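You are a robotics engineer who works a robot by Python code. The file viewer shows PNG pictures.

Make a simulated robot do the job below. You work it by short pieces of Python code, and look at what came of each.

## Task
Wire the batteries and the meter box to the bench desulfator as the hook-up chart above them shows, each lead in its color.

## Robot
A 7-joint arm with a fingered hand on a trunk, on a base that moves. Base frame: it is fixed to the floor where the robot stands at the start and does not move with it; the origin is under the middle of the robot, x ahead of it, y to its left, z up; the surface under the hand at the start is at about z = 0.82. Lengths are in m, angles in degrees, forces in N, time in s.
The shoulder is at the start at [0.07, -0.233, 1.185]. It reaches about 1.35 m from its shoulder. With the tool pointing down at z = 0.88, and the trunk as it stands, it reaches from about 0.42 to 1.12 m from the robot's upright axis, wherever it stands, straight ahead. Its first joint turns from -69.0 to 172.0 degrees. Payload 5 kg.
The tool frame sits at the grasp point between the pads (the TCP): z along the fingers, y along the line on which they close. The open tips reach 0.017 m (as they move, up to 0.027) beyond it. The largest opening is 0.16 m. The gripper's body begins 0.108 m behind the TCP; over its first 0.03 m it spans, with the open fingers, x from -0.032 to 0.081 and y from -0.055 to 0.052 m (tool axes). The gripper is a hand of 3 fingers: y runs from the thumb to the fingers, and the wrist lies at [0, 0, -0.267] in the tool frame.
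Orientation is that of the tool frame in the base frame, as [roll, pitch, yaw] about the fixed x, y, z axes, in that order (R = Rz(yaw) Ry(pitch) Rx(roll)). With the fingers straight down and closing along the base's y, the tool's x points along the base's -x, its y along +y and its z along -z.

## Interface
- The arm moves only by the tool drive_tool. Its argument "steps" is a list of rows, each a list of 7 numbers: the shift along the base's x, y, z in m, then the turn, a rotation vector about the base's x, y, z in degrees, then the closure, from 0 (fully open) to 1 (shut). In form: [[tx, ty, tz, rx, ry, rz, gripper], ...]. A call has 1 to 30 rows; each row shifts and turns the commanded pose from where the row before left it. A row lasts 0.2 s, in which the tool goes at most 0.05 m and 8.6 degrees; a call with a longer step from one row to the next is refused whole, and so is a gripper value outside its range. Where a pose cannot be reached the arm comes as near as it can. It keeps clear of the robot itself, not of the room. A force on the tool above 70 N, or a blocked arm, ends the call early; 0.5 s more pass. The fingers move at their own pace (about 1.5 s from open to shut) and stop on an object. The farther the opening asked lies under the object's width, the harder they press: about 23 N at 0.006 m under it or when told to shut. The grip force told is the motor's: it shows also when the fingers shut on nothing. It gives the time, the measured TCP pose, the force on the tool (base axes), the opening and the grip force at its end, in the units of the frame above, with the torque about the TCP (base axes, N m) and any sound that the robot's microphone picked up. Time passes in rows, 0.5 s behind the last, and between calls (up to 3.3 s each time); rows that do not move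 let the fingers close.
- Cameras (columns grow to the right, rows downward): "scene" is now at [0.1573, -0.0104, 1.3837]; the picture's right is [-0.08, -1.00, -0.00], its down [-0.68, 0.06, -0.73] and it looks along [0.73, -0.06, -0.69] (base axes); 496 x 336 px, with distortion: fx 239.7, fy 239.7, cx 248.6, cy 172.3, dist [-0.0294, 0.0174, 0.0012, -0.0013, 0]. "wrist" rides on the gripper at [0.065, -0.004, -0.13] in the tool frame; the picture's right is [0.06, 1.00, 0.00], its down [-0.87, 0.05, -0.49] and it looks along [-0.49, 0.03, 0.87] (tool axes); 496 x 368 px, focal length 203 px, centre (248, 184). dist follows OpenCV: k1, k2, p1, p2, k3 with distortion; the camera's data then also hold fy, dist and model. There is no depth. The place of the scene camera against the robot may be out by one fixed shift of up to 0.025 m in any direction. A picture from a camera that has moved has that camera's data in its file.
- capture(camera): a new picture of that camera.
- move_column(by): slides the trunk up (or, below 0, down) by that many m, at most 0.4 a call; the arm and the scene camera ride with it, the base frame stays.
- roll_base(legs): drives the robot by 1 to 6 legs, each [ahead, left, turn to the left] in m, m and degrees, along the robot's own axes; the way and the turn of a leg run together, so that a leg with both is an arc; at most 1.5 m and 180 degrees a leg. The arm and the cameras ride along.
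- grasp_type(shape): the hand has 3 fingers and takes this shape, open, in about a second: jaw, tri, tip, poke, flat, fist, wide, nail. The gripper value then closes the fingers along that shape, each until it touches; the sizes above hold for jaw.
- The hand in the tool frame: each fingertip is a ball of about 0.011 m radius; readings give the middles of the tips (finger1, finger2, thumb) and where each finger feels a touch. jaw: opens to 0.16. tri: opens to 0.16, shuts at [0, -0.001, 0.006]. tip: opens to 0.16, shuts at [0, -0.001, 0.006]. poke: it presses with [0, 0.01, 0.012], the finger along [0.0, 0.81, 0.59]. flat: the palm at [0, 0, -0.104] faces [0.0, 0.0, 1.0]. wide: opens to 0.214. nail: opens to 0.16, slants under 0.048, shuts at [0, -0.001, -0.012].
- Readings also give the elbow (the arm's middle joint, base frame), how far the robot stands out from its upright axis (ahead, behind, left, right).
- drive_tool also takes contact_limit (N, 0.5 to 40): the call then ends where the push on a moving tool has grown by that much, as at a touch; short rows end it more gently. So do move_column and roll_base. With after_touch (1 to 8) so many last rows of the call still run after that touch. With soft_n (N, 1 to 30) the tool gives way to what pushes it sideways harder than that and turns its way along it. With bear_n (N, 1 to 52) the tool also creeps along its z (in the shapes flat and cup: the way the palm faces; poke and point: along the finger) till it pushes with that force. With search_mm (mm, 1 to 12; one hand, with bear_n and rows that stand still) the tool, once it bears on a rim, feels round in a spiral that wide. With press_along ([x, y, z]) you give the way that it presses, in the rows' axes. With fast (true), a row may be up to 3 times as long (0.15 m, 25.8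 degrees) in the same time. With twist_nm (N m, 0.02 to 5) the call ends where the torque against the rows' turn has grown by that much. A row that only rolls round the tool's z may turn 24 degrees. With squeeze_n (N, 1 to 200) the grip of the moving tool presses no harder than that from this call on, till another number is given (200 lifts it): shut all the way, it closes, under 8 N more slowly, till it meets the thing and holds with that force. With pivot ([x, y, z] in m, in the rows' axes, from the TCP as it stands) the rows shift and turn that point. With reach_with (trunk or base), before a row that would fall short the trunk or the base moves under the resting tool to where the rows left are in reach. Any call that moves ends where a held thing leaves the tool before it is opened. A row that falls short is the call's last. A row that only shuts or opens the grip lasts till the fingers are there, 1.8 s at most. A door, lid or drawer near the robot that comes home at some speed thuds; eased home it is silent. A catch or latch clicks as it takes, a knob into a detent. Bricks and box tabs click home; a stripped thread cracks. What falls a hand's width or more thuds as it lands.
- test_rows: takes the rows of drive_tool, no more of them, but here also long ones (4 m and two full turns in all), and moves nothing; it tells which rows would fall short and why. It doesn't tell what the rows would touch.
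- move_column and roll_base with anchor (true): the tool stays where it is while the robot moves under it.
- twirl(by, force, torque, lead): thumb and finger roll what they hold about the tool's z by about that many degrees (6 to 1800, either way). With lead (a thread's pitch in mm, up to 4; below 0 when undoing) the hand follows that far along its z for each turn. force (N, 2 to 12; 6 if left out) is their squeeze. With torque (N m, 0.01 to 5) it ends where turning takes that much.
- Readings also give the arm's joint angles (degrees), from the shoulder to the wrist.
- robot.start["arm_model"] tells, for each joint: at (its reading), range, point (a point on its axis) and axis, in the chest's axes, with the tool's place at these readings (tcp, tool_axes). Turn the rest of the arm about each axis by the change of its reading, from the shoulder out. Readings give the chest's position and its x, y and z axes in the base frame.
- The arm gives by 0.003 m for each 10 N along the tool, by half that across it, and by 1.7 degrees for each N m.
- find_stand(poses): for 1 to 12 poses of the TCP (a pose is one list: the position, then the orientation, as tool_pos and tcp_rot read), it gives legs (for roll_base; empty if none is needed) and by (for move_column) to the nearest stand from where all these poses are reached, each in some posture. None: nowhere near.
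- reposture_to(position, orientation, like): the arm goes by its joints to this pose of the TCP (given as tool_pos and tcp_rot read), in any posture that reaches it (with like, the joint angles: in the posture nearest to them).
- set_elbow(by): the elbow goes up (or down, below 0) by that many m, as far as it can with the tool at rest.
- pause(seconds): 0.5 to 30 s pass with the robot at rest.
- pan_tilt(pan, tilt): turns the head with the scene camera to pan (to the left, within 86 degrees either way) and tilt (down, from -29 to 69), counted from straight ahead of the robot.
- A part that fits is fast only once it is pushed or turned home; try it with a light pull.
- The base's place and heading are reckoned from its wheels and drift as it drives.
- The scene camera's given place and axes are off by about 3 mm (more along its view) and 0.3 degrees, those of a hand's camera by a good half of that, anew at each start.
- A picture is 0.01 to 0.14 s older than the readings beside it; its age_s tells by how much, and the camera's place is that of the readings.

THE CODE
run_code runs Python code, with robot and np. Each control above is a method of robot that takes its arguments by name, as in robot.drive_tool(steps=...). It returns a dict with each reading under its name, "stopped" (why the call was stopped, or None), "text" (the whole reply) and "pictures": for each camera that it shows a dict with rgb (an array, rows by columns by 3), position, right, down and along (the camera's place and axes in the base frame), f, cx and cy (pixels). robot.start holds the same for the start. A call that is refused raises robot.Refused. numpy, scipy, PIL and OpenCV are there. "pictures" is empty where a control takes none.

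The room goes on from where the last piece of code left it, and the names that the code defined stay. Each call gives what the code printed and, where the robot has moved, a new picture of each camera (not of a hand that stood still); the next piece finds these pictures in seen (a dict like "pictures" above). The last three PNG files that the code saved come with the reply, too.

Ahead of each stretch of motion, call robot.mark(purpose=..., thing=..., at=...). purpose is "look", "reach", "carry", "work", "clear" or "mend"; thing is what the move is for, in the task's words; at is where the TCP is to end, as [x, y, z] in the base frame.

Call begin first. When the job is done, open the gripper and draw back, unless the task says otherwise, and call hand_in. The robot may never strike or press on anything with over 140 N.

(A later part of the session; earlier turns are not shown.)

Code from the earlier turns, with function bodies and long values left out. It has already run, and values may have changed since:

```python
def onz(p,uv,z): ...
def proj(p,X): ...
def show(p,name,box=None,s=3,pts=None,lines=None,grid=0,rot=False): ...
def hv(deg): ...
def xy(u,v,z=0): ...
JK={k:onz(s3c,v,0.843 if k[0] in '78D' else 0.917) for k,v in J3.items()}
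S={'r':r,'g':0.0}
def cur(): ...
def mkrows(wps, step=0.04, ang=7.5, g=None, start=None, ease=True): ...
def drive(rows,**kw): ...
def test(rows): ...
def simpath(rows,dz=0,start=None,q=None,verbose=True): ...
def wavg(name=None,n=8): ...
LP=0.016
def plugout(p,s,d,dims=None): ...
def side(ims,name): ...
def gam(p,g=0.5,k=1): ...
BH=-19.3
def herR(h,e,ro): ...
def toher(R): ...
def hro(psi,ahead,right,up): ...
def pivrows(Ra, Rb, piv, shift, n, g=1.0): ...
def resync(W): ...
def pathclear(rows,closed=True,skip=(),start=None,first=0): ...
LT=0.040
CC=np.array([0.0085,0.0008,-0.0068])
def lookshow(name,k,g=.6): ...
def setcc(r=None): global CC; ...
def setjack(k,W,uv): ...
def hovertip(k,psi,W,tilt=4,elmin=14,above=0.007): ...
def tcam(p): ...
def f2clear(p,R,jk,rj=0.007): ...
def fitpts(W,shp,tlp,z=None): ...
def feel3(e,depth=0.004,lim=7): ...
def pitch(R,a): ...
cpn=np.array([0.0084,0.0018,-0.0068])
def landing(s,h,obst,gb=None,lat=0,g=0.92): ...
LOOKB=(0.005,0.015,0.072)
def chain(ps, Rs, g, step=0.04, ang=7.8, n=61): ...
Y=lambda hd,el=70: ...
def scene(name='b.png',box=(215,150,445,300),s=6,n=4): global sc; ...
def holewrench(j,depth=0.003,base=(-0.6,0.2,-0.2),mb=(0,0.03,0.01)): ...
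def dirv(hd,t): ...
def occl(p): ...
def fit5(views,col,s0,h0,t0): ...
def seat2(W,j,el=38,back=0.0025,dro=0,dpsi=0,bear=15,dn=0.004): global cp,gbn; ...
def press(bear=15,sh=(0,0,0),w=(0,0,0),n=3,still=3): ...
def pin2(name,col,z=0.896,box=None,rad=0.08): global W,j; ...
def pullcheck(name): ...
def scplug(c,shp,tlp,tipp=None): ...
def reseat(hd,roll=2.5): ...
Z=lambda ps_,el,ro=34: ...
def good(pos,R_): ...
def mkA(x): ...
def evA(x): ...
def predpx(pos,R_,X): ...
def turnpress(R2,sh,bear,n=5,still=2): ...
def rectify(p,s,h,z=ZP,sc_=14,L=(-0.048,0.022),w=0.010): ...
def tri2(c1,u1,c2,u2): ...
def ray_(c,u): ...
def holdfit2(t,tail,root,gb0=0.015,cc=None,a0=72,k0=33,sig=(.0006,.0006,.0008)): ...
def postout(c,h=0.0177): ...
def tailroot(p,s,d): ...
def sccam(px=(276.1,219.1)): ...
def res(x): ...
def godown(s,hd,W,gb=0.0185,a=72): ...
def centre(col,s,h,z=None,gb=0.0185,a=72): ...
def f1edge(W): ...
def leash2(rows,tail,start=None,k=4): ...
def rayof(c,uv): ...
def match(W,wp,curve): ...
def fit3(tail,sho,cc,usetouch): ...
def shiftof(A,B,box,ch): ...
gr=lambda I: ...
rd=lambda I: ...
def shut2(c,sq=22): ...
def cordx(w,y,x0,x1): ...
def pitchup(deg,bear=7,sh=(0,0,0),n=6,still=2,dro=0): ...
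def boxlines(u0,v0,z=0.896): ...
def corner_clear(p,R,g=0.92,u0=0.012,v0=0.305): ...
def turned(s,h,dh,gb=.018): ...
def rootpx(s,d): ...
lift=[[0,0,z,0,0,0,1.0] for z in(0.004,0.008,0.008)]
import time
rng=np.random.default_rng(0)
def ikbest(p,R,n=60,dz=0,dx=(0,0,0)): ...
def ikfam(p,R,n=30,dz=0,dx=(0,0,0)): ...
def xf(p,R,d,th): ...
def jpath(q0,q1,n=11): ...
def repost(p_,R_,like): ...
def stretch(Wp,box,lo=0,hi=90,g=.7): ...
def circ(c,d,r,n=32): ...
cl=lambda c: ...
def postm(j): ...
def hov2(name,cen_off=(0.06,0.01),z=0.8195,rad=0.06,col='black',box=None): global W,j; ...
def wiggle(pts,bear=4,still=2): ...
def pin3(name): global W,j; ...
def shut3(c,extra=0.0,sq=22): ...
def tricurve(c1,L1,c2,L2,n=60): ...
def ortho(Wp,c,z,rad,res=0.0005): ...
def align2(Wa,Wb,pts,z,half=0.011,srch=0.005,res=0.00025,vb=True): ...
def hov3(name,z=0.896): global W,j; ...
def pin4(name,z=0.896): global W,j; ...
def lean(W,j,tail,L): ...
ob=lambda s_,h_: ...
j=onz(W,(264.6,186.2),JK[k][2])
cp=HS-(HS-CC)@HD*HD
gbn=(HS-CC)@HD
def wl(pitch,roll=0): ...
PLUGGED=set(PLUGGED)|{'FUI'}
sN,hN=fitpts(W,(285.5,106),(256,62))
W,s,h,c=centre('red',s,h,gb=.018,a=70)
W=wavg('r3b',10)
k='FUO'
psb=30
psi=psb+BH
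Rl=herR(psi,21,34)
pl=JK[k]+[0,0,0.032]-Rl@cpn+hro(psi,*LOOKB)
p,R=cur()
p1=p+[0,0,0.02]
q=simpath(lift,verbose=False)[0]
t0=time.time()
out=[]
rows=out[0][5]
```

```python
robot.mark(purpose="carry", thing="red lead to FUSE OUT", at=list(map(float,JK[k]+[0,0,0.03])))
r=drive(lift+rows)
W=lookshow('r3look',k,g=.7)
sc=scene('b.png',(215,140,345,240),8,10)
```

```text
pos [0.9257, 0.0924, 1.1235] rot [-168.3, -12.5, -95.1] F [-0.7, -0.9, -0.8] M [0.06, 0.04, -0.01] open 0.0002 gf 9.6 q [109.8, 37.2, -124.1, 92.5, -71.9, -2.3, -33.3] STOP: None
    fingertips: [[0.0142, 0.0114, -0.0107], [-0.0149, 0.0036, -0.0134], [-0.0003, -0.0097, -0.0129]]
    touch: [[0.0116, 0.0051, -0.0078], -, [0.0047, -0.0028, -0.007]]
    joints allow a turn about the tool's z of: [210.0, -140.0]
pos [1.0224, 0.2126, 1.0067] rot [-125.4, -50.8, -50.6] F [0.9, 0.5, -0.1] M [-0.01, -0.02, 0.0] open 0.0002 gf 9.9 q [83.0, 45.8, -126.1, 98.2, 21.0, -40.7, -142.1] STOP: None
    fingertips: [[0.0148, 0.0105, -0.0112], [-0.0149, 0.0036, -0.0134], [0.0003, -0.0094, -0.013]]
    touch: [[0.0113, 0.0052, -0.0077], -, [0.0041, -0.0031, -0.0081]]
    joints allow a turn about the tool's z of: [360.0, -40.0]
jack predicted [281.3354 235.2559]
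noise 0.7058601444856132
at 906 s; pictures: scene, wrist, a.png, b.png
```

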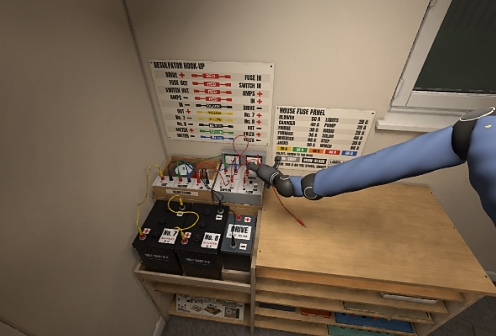

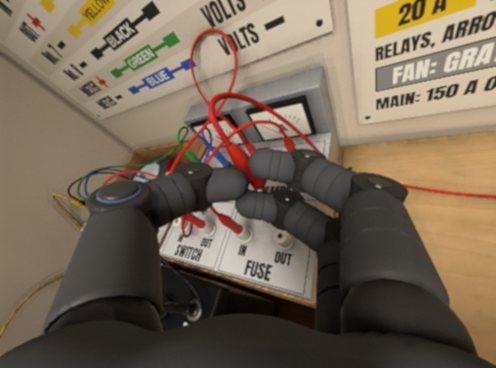

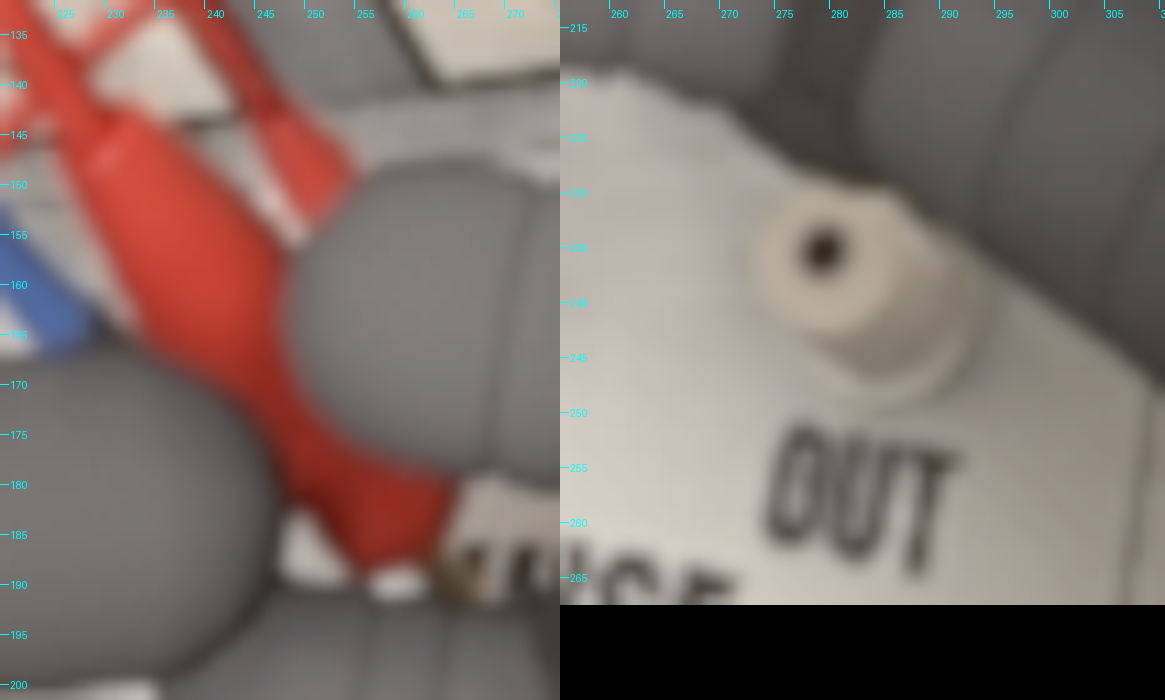

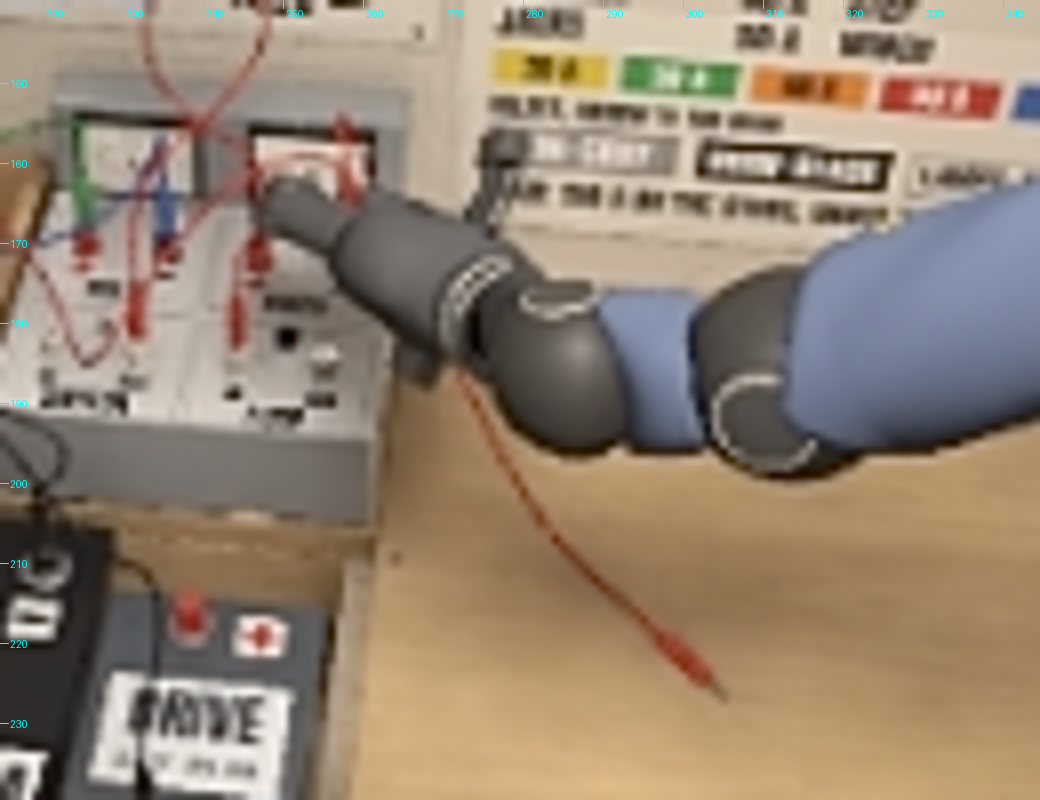

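```python
setcc();HS,HD=holdfit2(tcam(W),np.array((229.2,144.5)),np.array((262.0,187.6)),gb0=.016)
setjack(k,W,(279.5,235.2));W0=W
rows,ph,Ri=hovertip(k,psi,W,tilt=3,elmin=19,above=0.011)
rows=mkrows([(ph+hro(psi,-0.0015,-0.0008,0.02),Ri),(ph+hro(psi,-0.0015,-0.0008,0),Ri)],step=0.02,start=resync(W))
test(rows+mkrows([(ph+[0,0,-0.015],Ri),(ph+[0,0,-0.027],herR(psi,42,34))],start=(ph,Ri)))
r=drive(rows)
MK=[onz(W0,uv,0.896) for uv in((283,258),(251,268),(263,271),(242,251))]
e=hov3('r3h')
side([show(gam(W,.7),None,(218,130,284,206),10,grid=5,lines=postm(j)[:2]+list(plugout(tcam(W),HS,HD))),show(gam(W,.7),None,(245,170,285,205),16,grid=5)],'a.png')
```

```text
hold [ 0.0085  0.0017 -0.0067 75.1939 34.1641  0.0164] res [ 1.   1.3  0.6  0.1 -0.3  0.2 -0.4  0.3] tip [-0.0175  0.0193  0.0015]
FUO moved mm [0.5 2.  0. ]
el 19 [('boxes', (0.0038, 'f2m')), ('FUIplug', (0.0141, 'thm')), ('fuse', (0.0257, 'f2n')), ('FUI', (0.0269, 'f2n'))]
10 every row is in reach
fingertips at the last pose, as now bent (base frame): [[1.015, 0.212, 0.935], [0.995, 0.232, 0.922], [1.008, 0.237, 0.935]]
pos [1.0167, 0.2302, 0.9485] rot [-121.7, -51.5, -53.5] F [-0.1, 1.1, 0.0] M [-0.02, -0.02, 0.01] open 0.0002 gf 9.9 q [77.0, 42.1, -127.1, 93.1, 30.6, -40.2, -145.9] STOP: None
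    fingertips: [[0.0148, 0.0105, -0.0112], [-0.0155, 0.0033, -0.0141], [0.0003, -0.0101, -0.0134]]
    touch: [[0.0108, 0.0051, -0.009], -, [0.0042, -0.0035, -0.0074]]
    joints allow a turn about the tool's z of: [360.0, -40.0]
  patch [0.045 0.333] [-0.64 -0.31] ncc 0.65
  patch [0.08  0.316] [-0.48 -0.63] ncc 0.97
  patch [0.065 0.316] [-0.4  -0.39] ncc 0.96
  patch [0.098 0.332] [-0.72 -0.54] ncc 0.95
tip->jack ahead -0.5 right 0.5 down 10.9 mm pin lean ahead -4.2 right 0.1 deg
(np.float64(11.3), 'f2m')
at 908 s; pictures: scene, wrist, a.png
```

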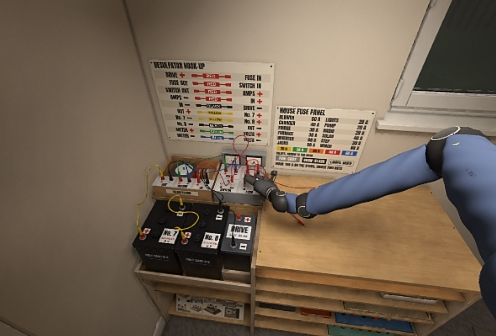

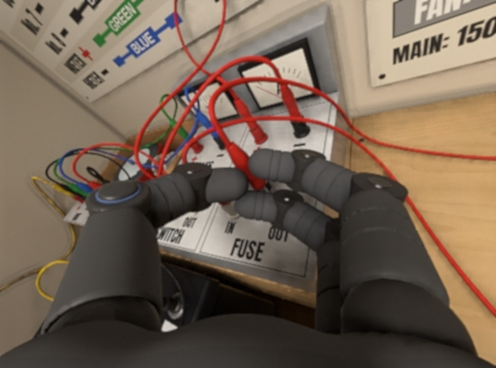

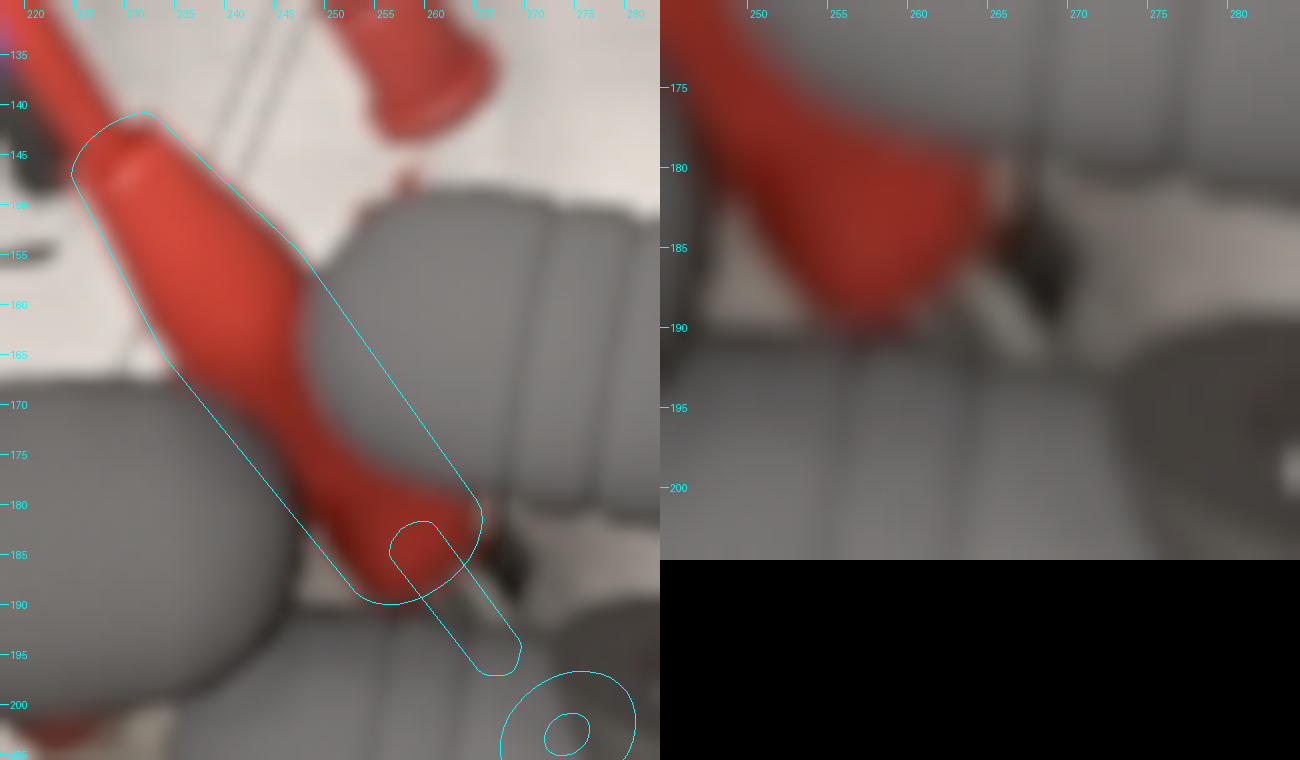

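```python
robot.mark(purpose="work", thing="red plug into FUSE OUT", at=list(map(float,cur()[0]+[0,0,-0.027])))
r=feel3(e+hro(psi,-0.0014,-0.0007,0),0.002,5)
MK=MK[1:];e=hov3('r3f1');holewrench(j)
side([show(gam(W,.7),None,(218,130,284,206),10,grid=5,lines=postm(j)[:2]+list(plugout(tcam(W),HS,HD))),show(gam(W,.9),None,(245,170,285,205),16,grid=5)],'a.png')
```

```text
pos [1.013, 0.2312, 0.9359] rot [-121.7, -51.5, -53.5] F [1.5, -0.3, 1.8] M [-0.02, -0.01, 0.02] open 0.0002 gf 12.4 q [76.0, 41.6, -127.2, 92.3, 31.8, -40.1, -146.4] STOP: None
    fingertips: [[0.0148, 0.0105, -0.0112], [-0.0155, 0.0033, -0.0141], [0.0003, -0.0101, -0.0134]]
    touch: [[0.0107, 0.0053, -0.0074], -, [0.0044, -0.0031, -0.0082]]
    joints allow a turn about the tool's z of: [360.0, -40.0]
  patch [0.08  0.316] [-0.89 -1.01] ncc 0.97
  patch [0.065 0.316] [-0.89 -1.01] ncc 0.97
  patch [0.098 0.332] [-0.97 -1.25] ncc 0.94
tip->jack ahead 2.3 right 1.8 down -1.0 mm pin lean ahead -4.2 right 0.1 deg
(np.float64(4.8), 'f2d')
F [ 2.1 -0.5  2. ] M at hole [ 0.013  0.01  -0.012]
at 910 s; pictures: scene, wrist, a.png
```

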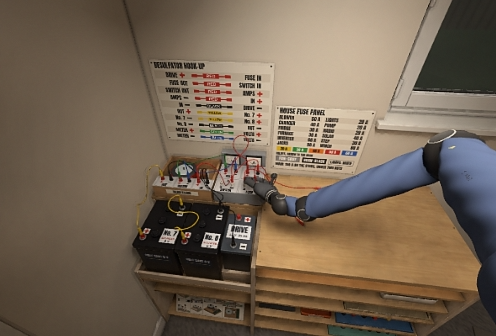

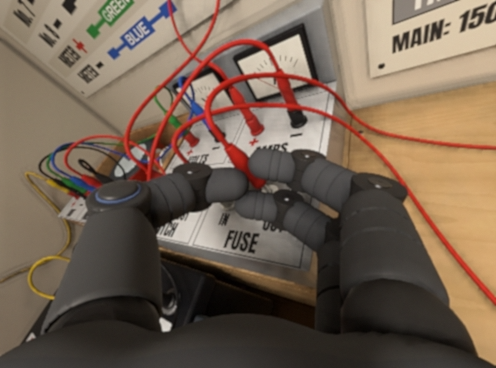

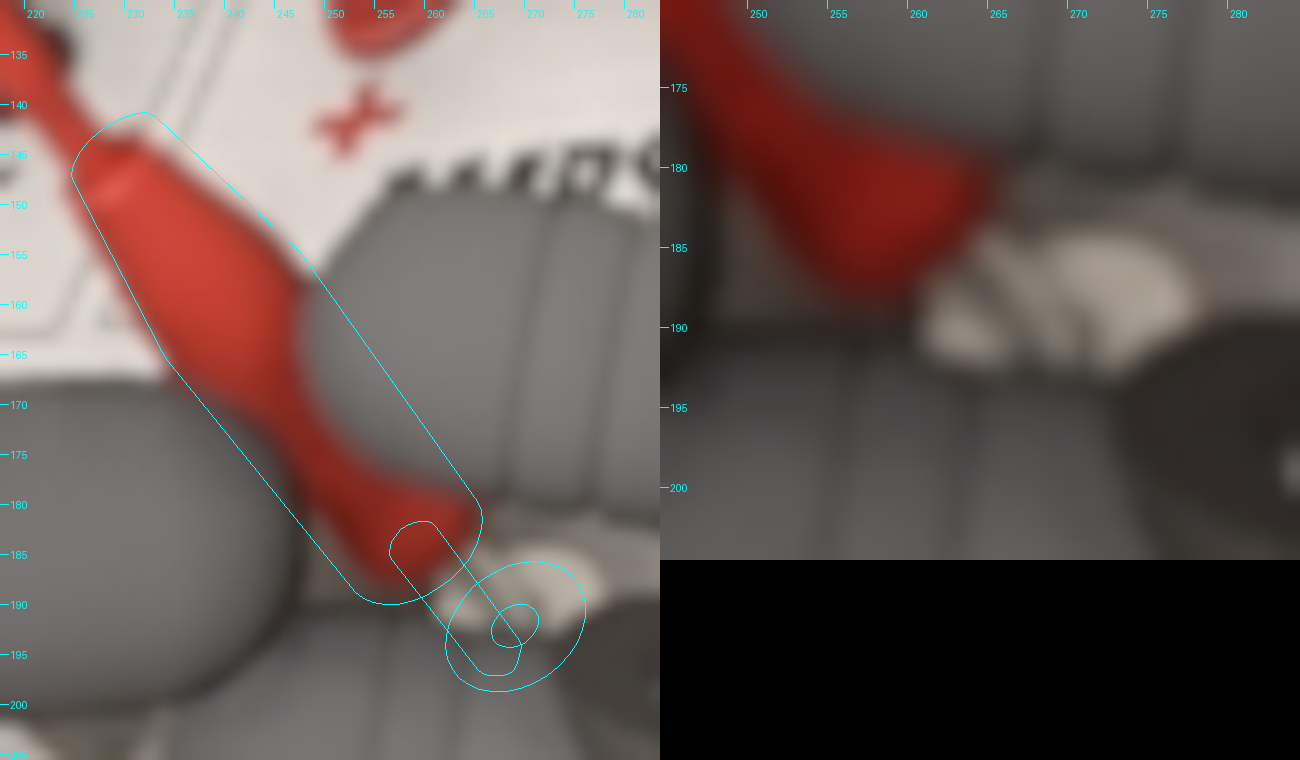

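```python
z0=cur()[0][2]
print(pitchup(11,3.5,sh=hro(psi,-0.0005,0.0012,0),n=5,still=1));print('sank',(z0-cur()[0][2])*1e3)
e=hov3('r3f2');holewrench(j)
side([show(gam(W,.8),None,(218,130,284,206),10,grid=5,lines=postm(j)[:2]),show(gam(W,.8),None,(245,170,285,205),16,grid=5)],'a.png')
```

```text
pos [1.0131, 0.2286, 0.9357] rot [-135.5, -45.8, -43.1] F [3.5, 0.9, 2.7] M [0.05, -0.09, 0.07] open 0.0002 gf 21.9 q [79.7, 43.3, -123.1, 94.7, 9.8, -38.9, -134.9] STOP: None
    fingertips: [[0.0148, 0.0105, -0.0112], [-0.0159, 0.0021, -0.015], [0.0, -0.0097, -0.0136]]
    touch: [[0.0109, 0.0051, -0.005], -, [0.0035, -0.0029, -0.0058]]
    joints allow a turn about the tool's z of: [360.0, -50.0]
False
sank 0.19999999999997797
  patch [0.08  0.316] [-0.58 -1.65] ncc 0.96
  patch [0.065 0.316] [-0.5  -1.42] ncc 0.96
  patch [0.098 0.332] [-1.37 -1.64] ncc 0.84
tip->jack ahead 8.2 right 1.2 down -1.5 mm pin lean ahead -14.9 right -0.1 deg
(np.float64(8.3), 'f2d')
F [4.1 0.7 2.9] M at hole [ 0.056 -0.022  0.028]
at 912 s; pictures: scene, wrist, a.png
```

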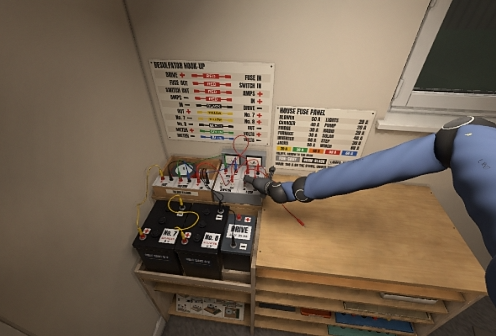

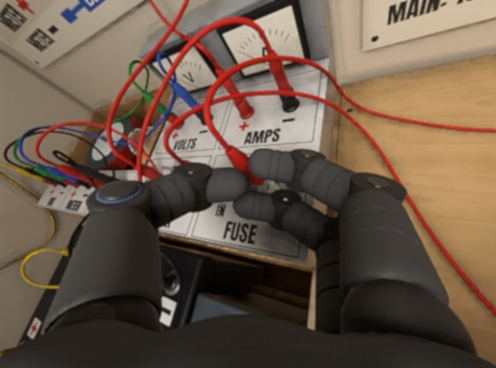

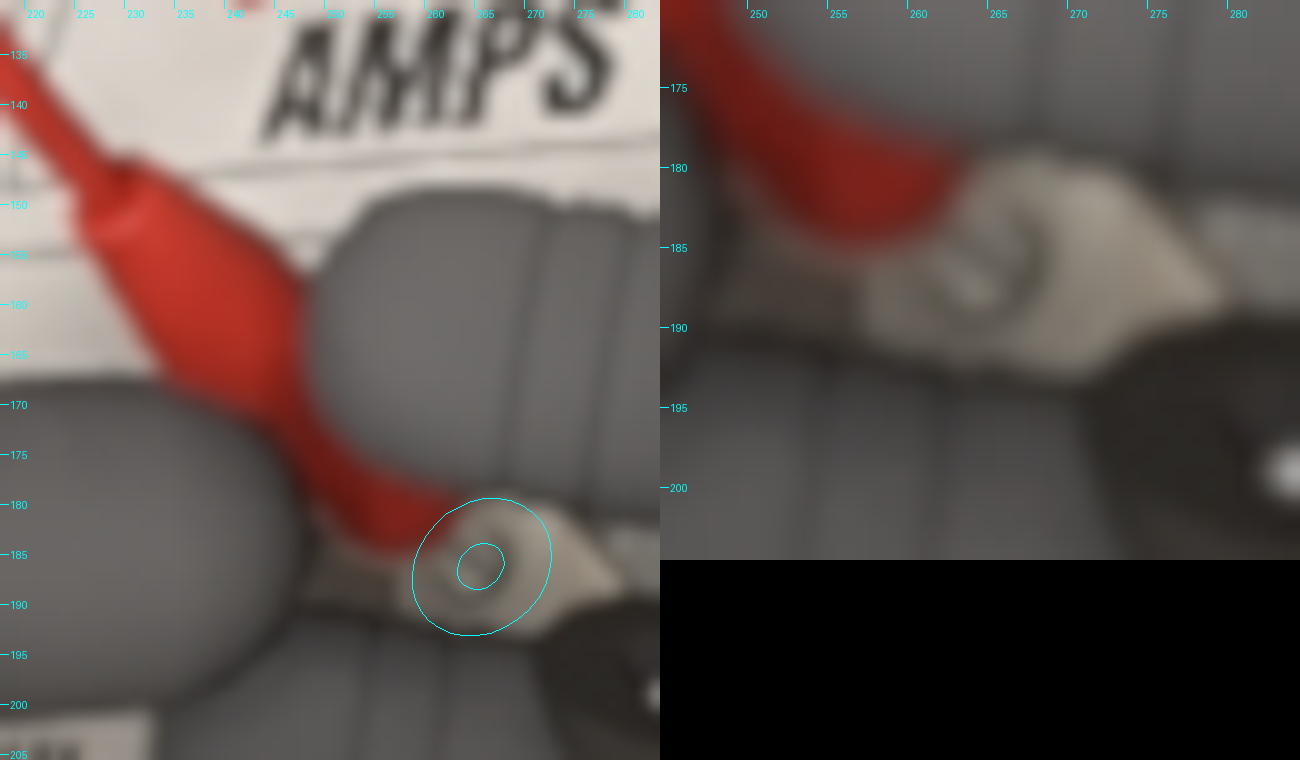

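```python
import inspect
W=wavg('r3g0',12)
side([show(W,None,s=1.5),show(gam(W,.6),None,box=(200,110,320,230),s=6,grid=10)],'a.png')
```

```text
at 912 s; pictures: a.png
```

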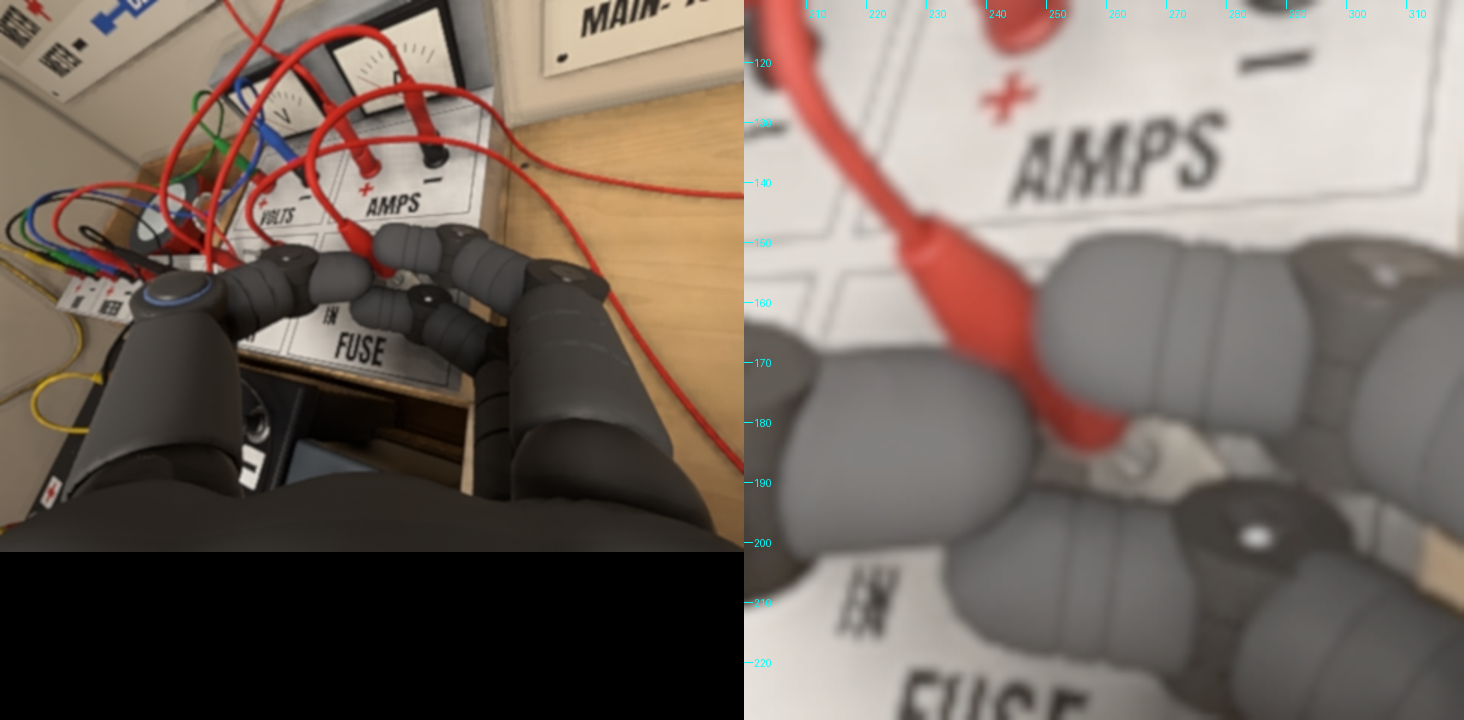

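```python
setcc();HS,HD=holdfit2(tcam(W),np.array([227.5,148.5]),np.array([260.3,184]),gb0=.0155,a0=62)
j=onz(W,(264.3,185.8),JK[k][2]);print(j,j-JK[k])
lean(W,j,np.array([227.5,148.5]),0.054)
print(toher(cur()[1]),cp,gbn,LT,LP)
p,R=cur();print('pinch rel jack',[(round((p+R@cp-j)@v*1e3,1)) for v in (hv(psi),hv(psi-90),np.array([0,0,1]))])
print('shoulder rel jack',[(round((p+R@HS-j)@v*1e3,1)) for v in (hv(psi),hv(psi-90),np.array([0,0,1]))],'dir',[(round(np.degrees(np.arcsin((R@HD)@v)),1)) for v in (hv(psi),hv(psi-90))])
side([show(gam(W,.5),None,(218,130,284,206),10,grid=5,lines=postm(j)[:2]+list(plugout(tcam(W),HS,HD))),show(gam(W,.5),None,(218,130,284,206),10,grid=5)],'a.png')
```

```text
hold [ 0.0078  0.0011 -0.0058 64.0287 34.8646  0.015 ] res [ 0.3  0.3  0.2 -0.1 -0.1  0.1 -0.1  0.1] tip [-0.0151  0.0171  0.0078]
[1.0123 0.2216 0.9137] [ 0.     -0.0005  0.    ]
L 54 top leans ahead 1.9 right -1.4 deg
[10.788  29.8184 34.2785] [ 0.0082  0.0002 -0.0059] 0.013850513481927899 0.04 0.016
pinch rel jack [np.float64(0.3), np.float64(-2.0), np.float64(30.7)]
shoulder rel jack [np.float64(-1.0), np.float64(-1.3), np.float64(14.9)] dir [np.float64(-3.8), np.float64(0.5)]
at 912 s; pictures: a.png
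```

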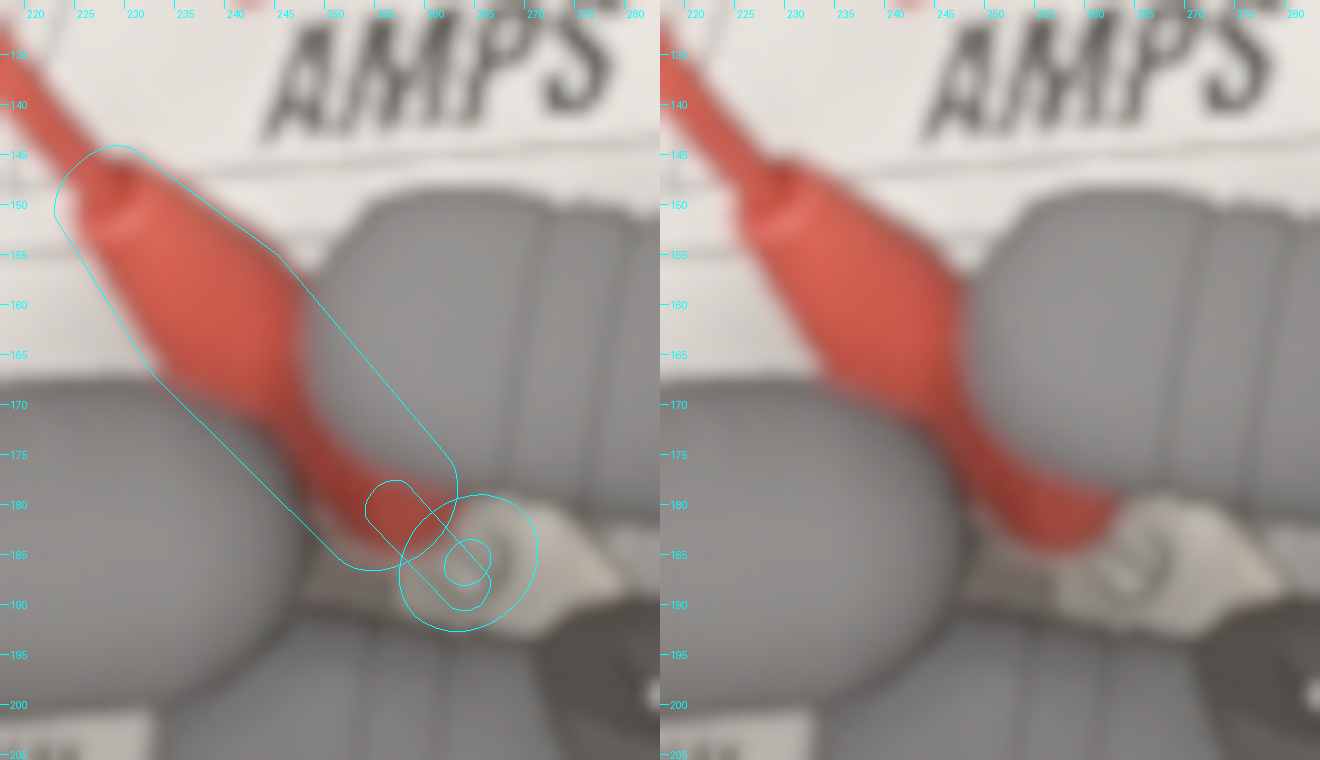

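```python
cp=CC.copy();gbn=0.015;JK[k]=j.copy();W0=W;MK=[xy(0.06,0.425,0.896)]
print(proj(W,MK[0]))
p,R=cur();h_=toher(R)
robot.mark(purpose="work",thing="press the red plug home in FUSE OUT",at=list(map(float,p-[0,0,0.011])))
rows=pivrows(R,herR(psi,39,h_[2]),cp,hro(psi,-0.001,0,-0.0015),4)
print(f2clear(p,R,j))
r=drive(rows,contact_limit=14)
pin4('r3g1')
lean(W,j,np.array([227.5,148.5]),0.054)
```

```text
[271.7426 127.418 ]
(np.float64(9.4), 'f2d')
pos [1.0118, 0.2299, 0.9337] rot [-145.3, -40.1, -36.2] F [9.5, 1.3, 3.3] M [-0.01, -0.21, 0.09] open 0.0002 gf 21.5 q [82.3, 43.1, -119.8, 94.6, -7.8, -35.6, -125.8] STOP: None
    fingertips: [[0.0151, 0.0108, -0.0093], [-0.0159, 0.0021, -0.015], [0.0, -0.0097, -0.0136]]
    touch: [[0.0109, 0.0054, -0.004], -, [0.0042, -0.0034, -0.0063]]
    joints allow a turn about the tool's z of: [360.0, -60.0]
  patch [0.06  0.425] [1.12 0.93] ncc 0.96
pinch rel jack mm: ahead -0.8 right -1.2 up 28.4 (np.float64(12.0), 'f2d')
F [10.1  1.1  3.5] M at hole [-0.009 -0.002  0.003]
L 54 top leans ahead 4.4 right -1.0 deg
at 913 s; pictures: scene, wrist, a.png
```

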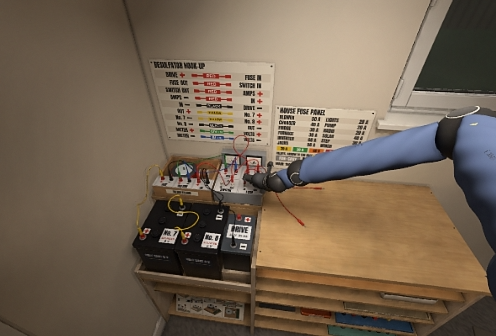

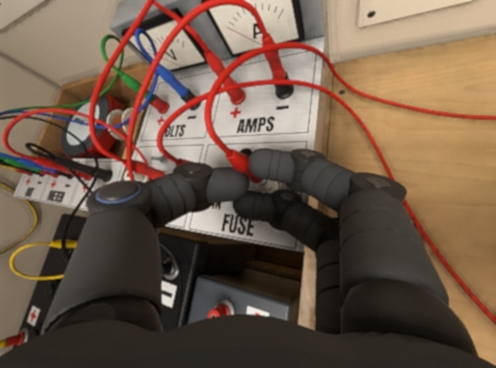

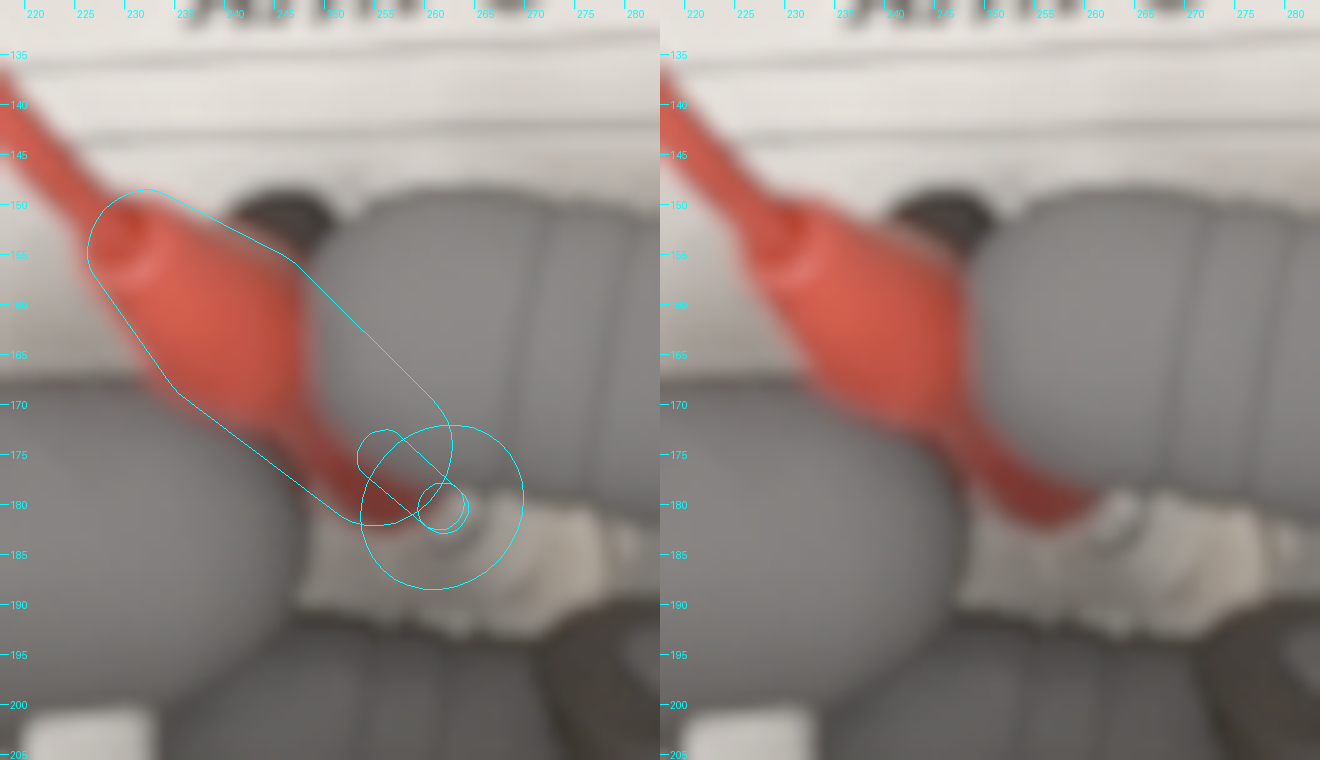

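```python
sn=press(13,sh=hro(psi,0.001,0,0),w=wl(-3),n=4,still=4);print(sn)
pin4('r3g2')
```

```text
pos [1.0104, 0.2281, 0.9275] rot [-142.2, -41.6, -38.5] F [3.5, -1.3, 11.2] M [-0.05, -0.12, 0.02] open 0.0002 gf 22.4 q [80.8, 43.2, -120.6, 94.4, -2.0, -37.0, -128.6] STOP: None
    mean force: [5.16, -0.48, 9.74]
    fingertips: [[0.0148, 0.011, -0.0102], [-0.0159, 0.0021, -0.015], [0.0, -0.0097, -0.0136]]
    touch: [[0.0109, 0.0035, -0.0052], -, [0.004, -0.0038, -0.0065]]
    joints allow a turn about the tool's z of: [360.0, -60.0]
False
  patch [0.06  0.425] [0.25 0.71] ncc 0.99
pinch rel jack mm: ahead -2.0 right -0.3 up 22.0 (np.float64(7.3), 'f2d')
F [ 4.1 -1.5 11.4] M at hole [ 0.042 -0.057 -0.011]
at 915 s; pictures: scene, wrist, a.png
```

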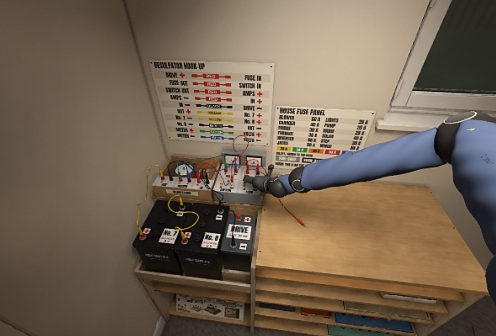

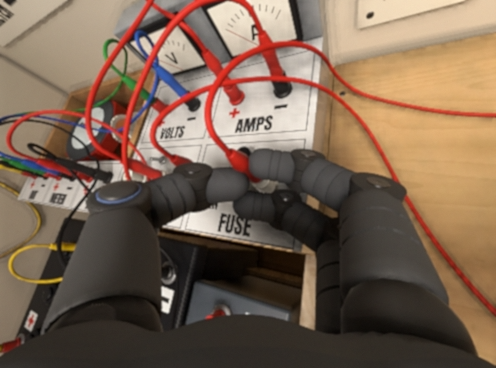

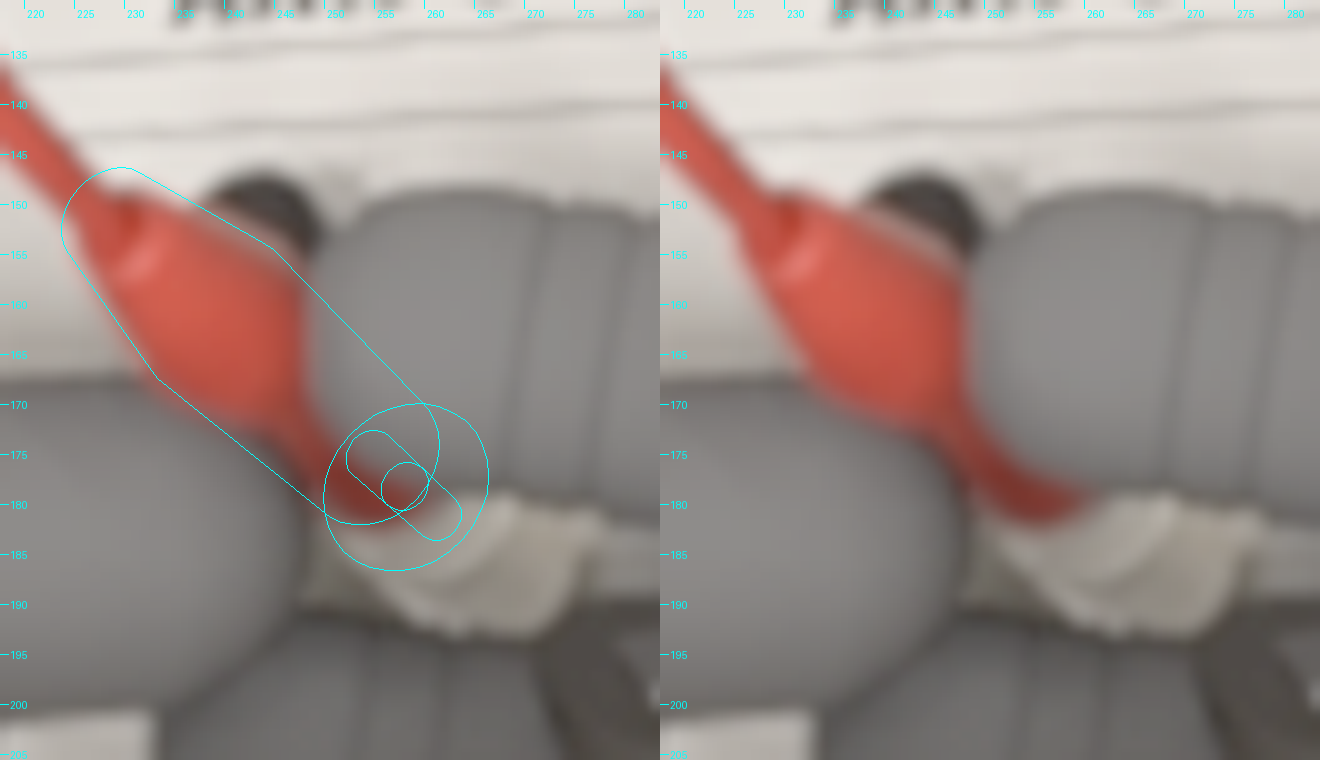

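```python
sn=press(15,sh=hro(psi,0.0012,0.0005,0),w=wl(-2.5,0.5),n=4,still=4);print(sn)
pin4('r3g3')
```

```text
pos [1.0111, 0.2275, 0.9236] rot [-139.6, -43.2, -40.4] F [2.1, 0.2, 16.5] M [-0.07, -0.1, 0.03] open 0.0002 gf 22.2 q [79.6, 43.1, -121.5, 93.9, 3.1, -37.7, -131.2] STOP: None
    mean force: [1.73, -0.6, 12.29]
    fingertips: [[0.0148, 0.011, -0.0102], [-0.0159, 0.0021, -0.015], [-0.0003, -0.0106, -0.0131]]
    touch: [[0.0121, 0.0037, -0.0059], -, [0.0041, -0.0037, -0.0072]]
    joints allow a turn about the tool's z of: [360.0, -60.0]
    heard: snap
True
  patch [0.06  0.425] [0.8  0.78] ncc 0.98
pinch rel jack mm: ahead -3.1 right 0.2 up 17.4 (np.float64(5.2), 'f2d')
F [ 2.7  0.  16.7] M at hole [ 0.016 -0.062  0.006]
at 917 s; pictures: scene, wrist, a.png
```

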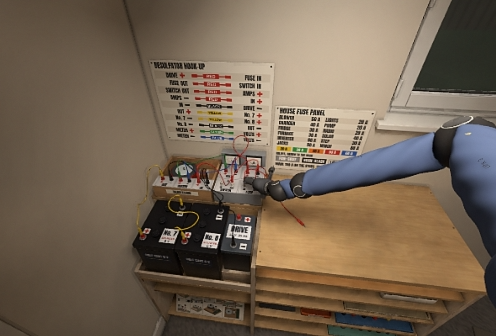

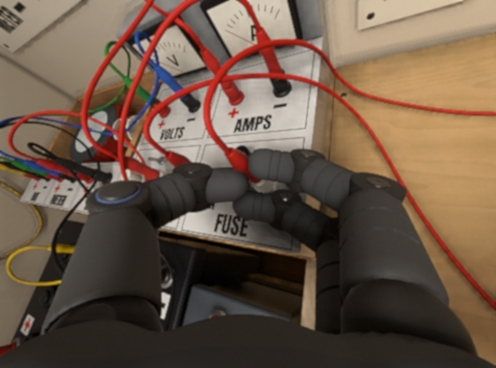

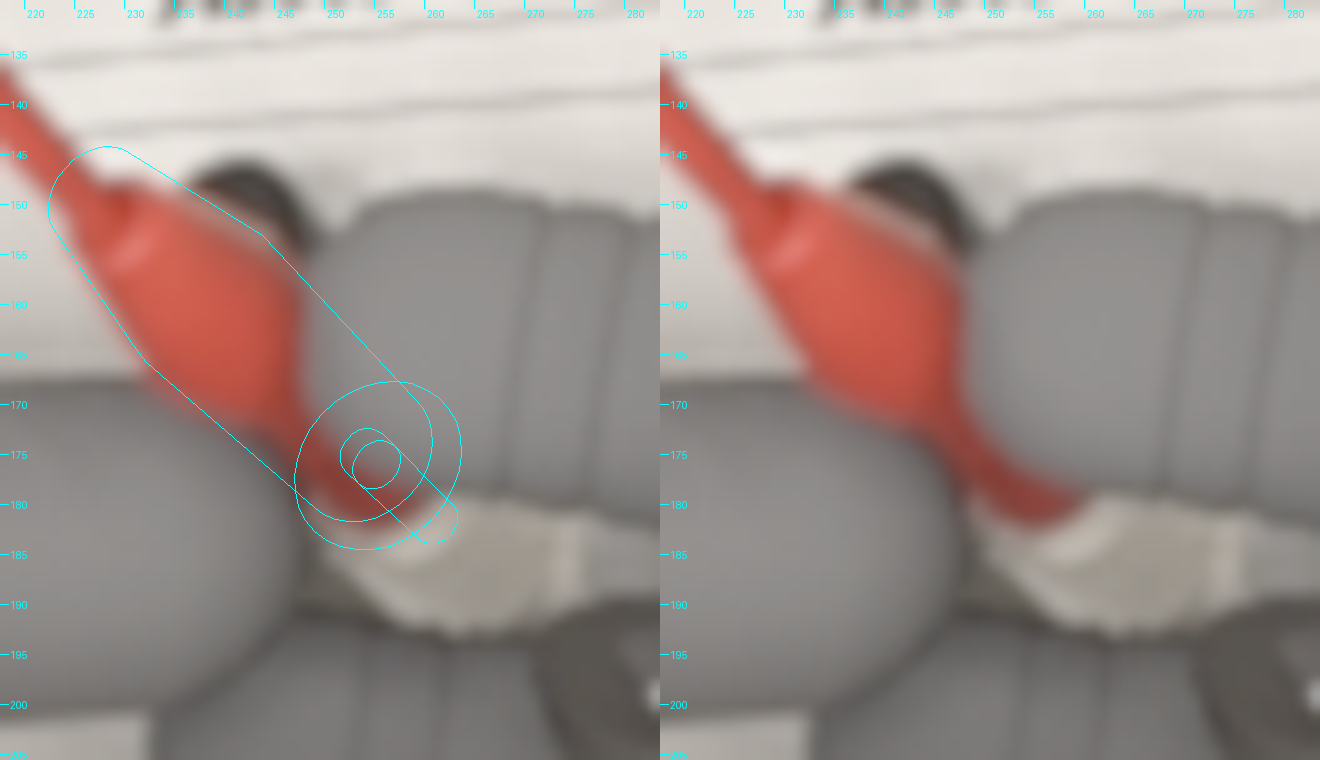

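```python
r=pullcheck('FUSE OUT');PLUGGED.add('FUO');JK[k]=j.copy()
```

```text
pull: F0 2.8 rose -1.1 mm F [4.9, 0.5, 0.5] [] stopped in row 5: 
at 919 s; pictures: scene, wrist
```

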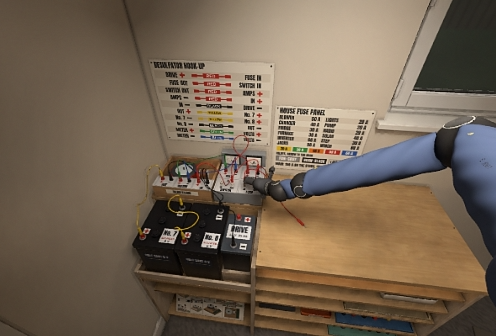

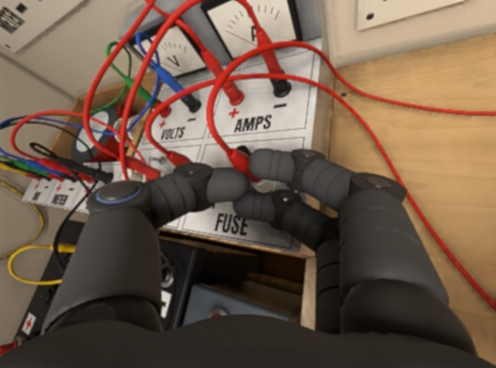

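```python
print(S['r']['text'][:600])
pin4('r3g4')
scene('b.png',(215,150,365,250),9,8)
```

```text
clock: 919.4
tool_pos: [1.0096, 0.2272, 0.923]
tcp_rot: [-139.5, -43.1, -40.5]
ft_force: [4.9, 0.5, 0.5]
moment: [0.03, -0.07, 0.02]
opening: 0.0002
gripper_force: 22.0
shape: nail
fingertips: [[0.0151, 0.0114, -0.0099], [-0.0159, 0.0021, -0.015], [-0.0006, -0.0088, -0.0134]]
touch: [[0.0114, 0.004, -0.006], -, [0.0032, -0.0026, -0.0058]]
joint angles: [79.6, 43.4, -121.3, 94.4, 3.2, -37.9, -131.5]
elbow: [0.5314, -0.1344, 1.3944]
joints allow a turn about the tool's z of: [360.0, -60.0]
trunk travel left (down, up): [-0.879, 0.061]
robot x, y, heading: [0.042, 0.4646, 0.2]
stands out: [0.981,
  patch [0.06  0.425] [0.4  0.39] ncc 0.98
pinch rel jack mm: ahead -4.3 right 0.6 up 17.7 (np.float64(6.1), 'f2d')
F [5.5 0.3 0.7] M at hole [ 0.029 -0.03  -0.016]
noise 0.6904973288575061
at 919 s; pictures: a.png, b.png
```

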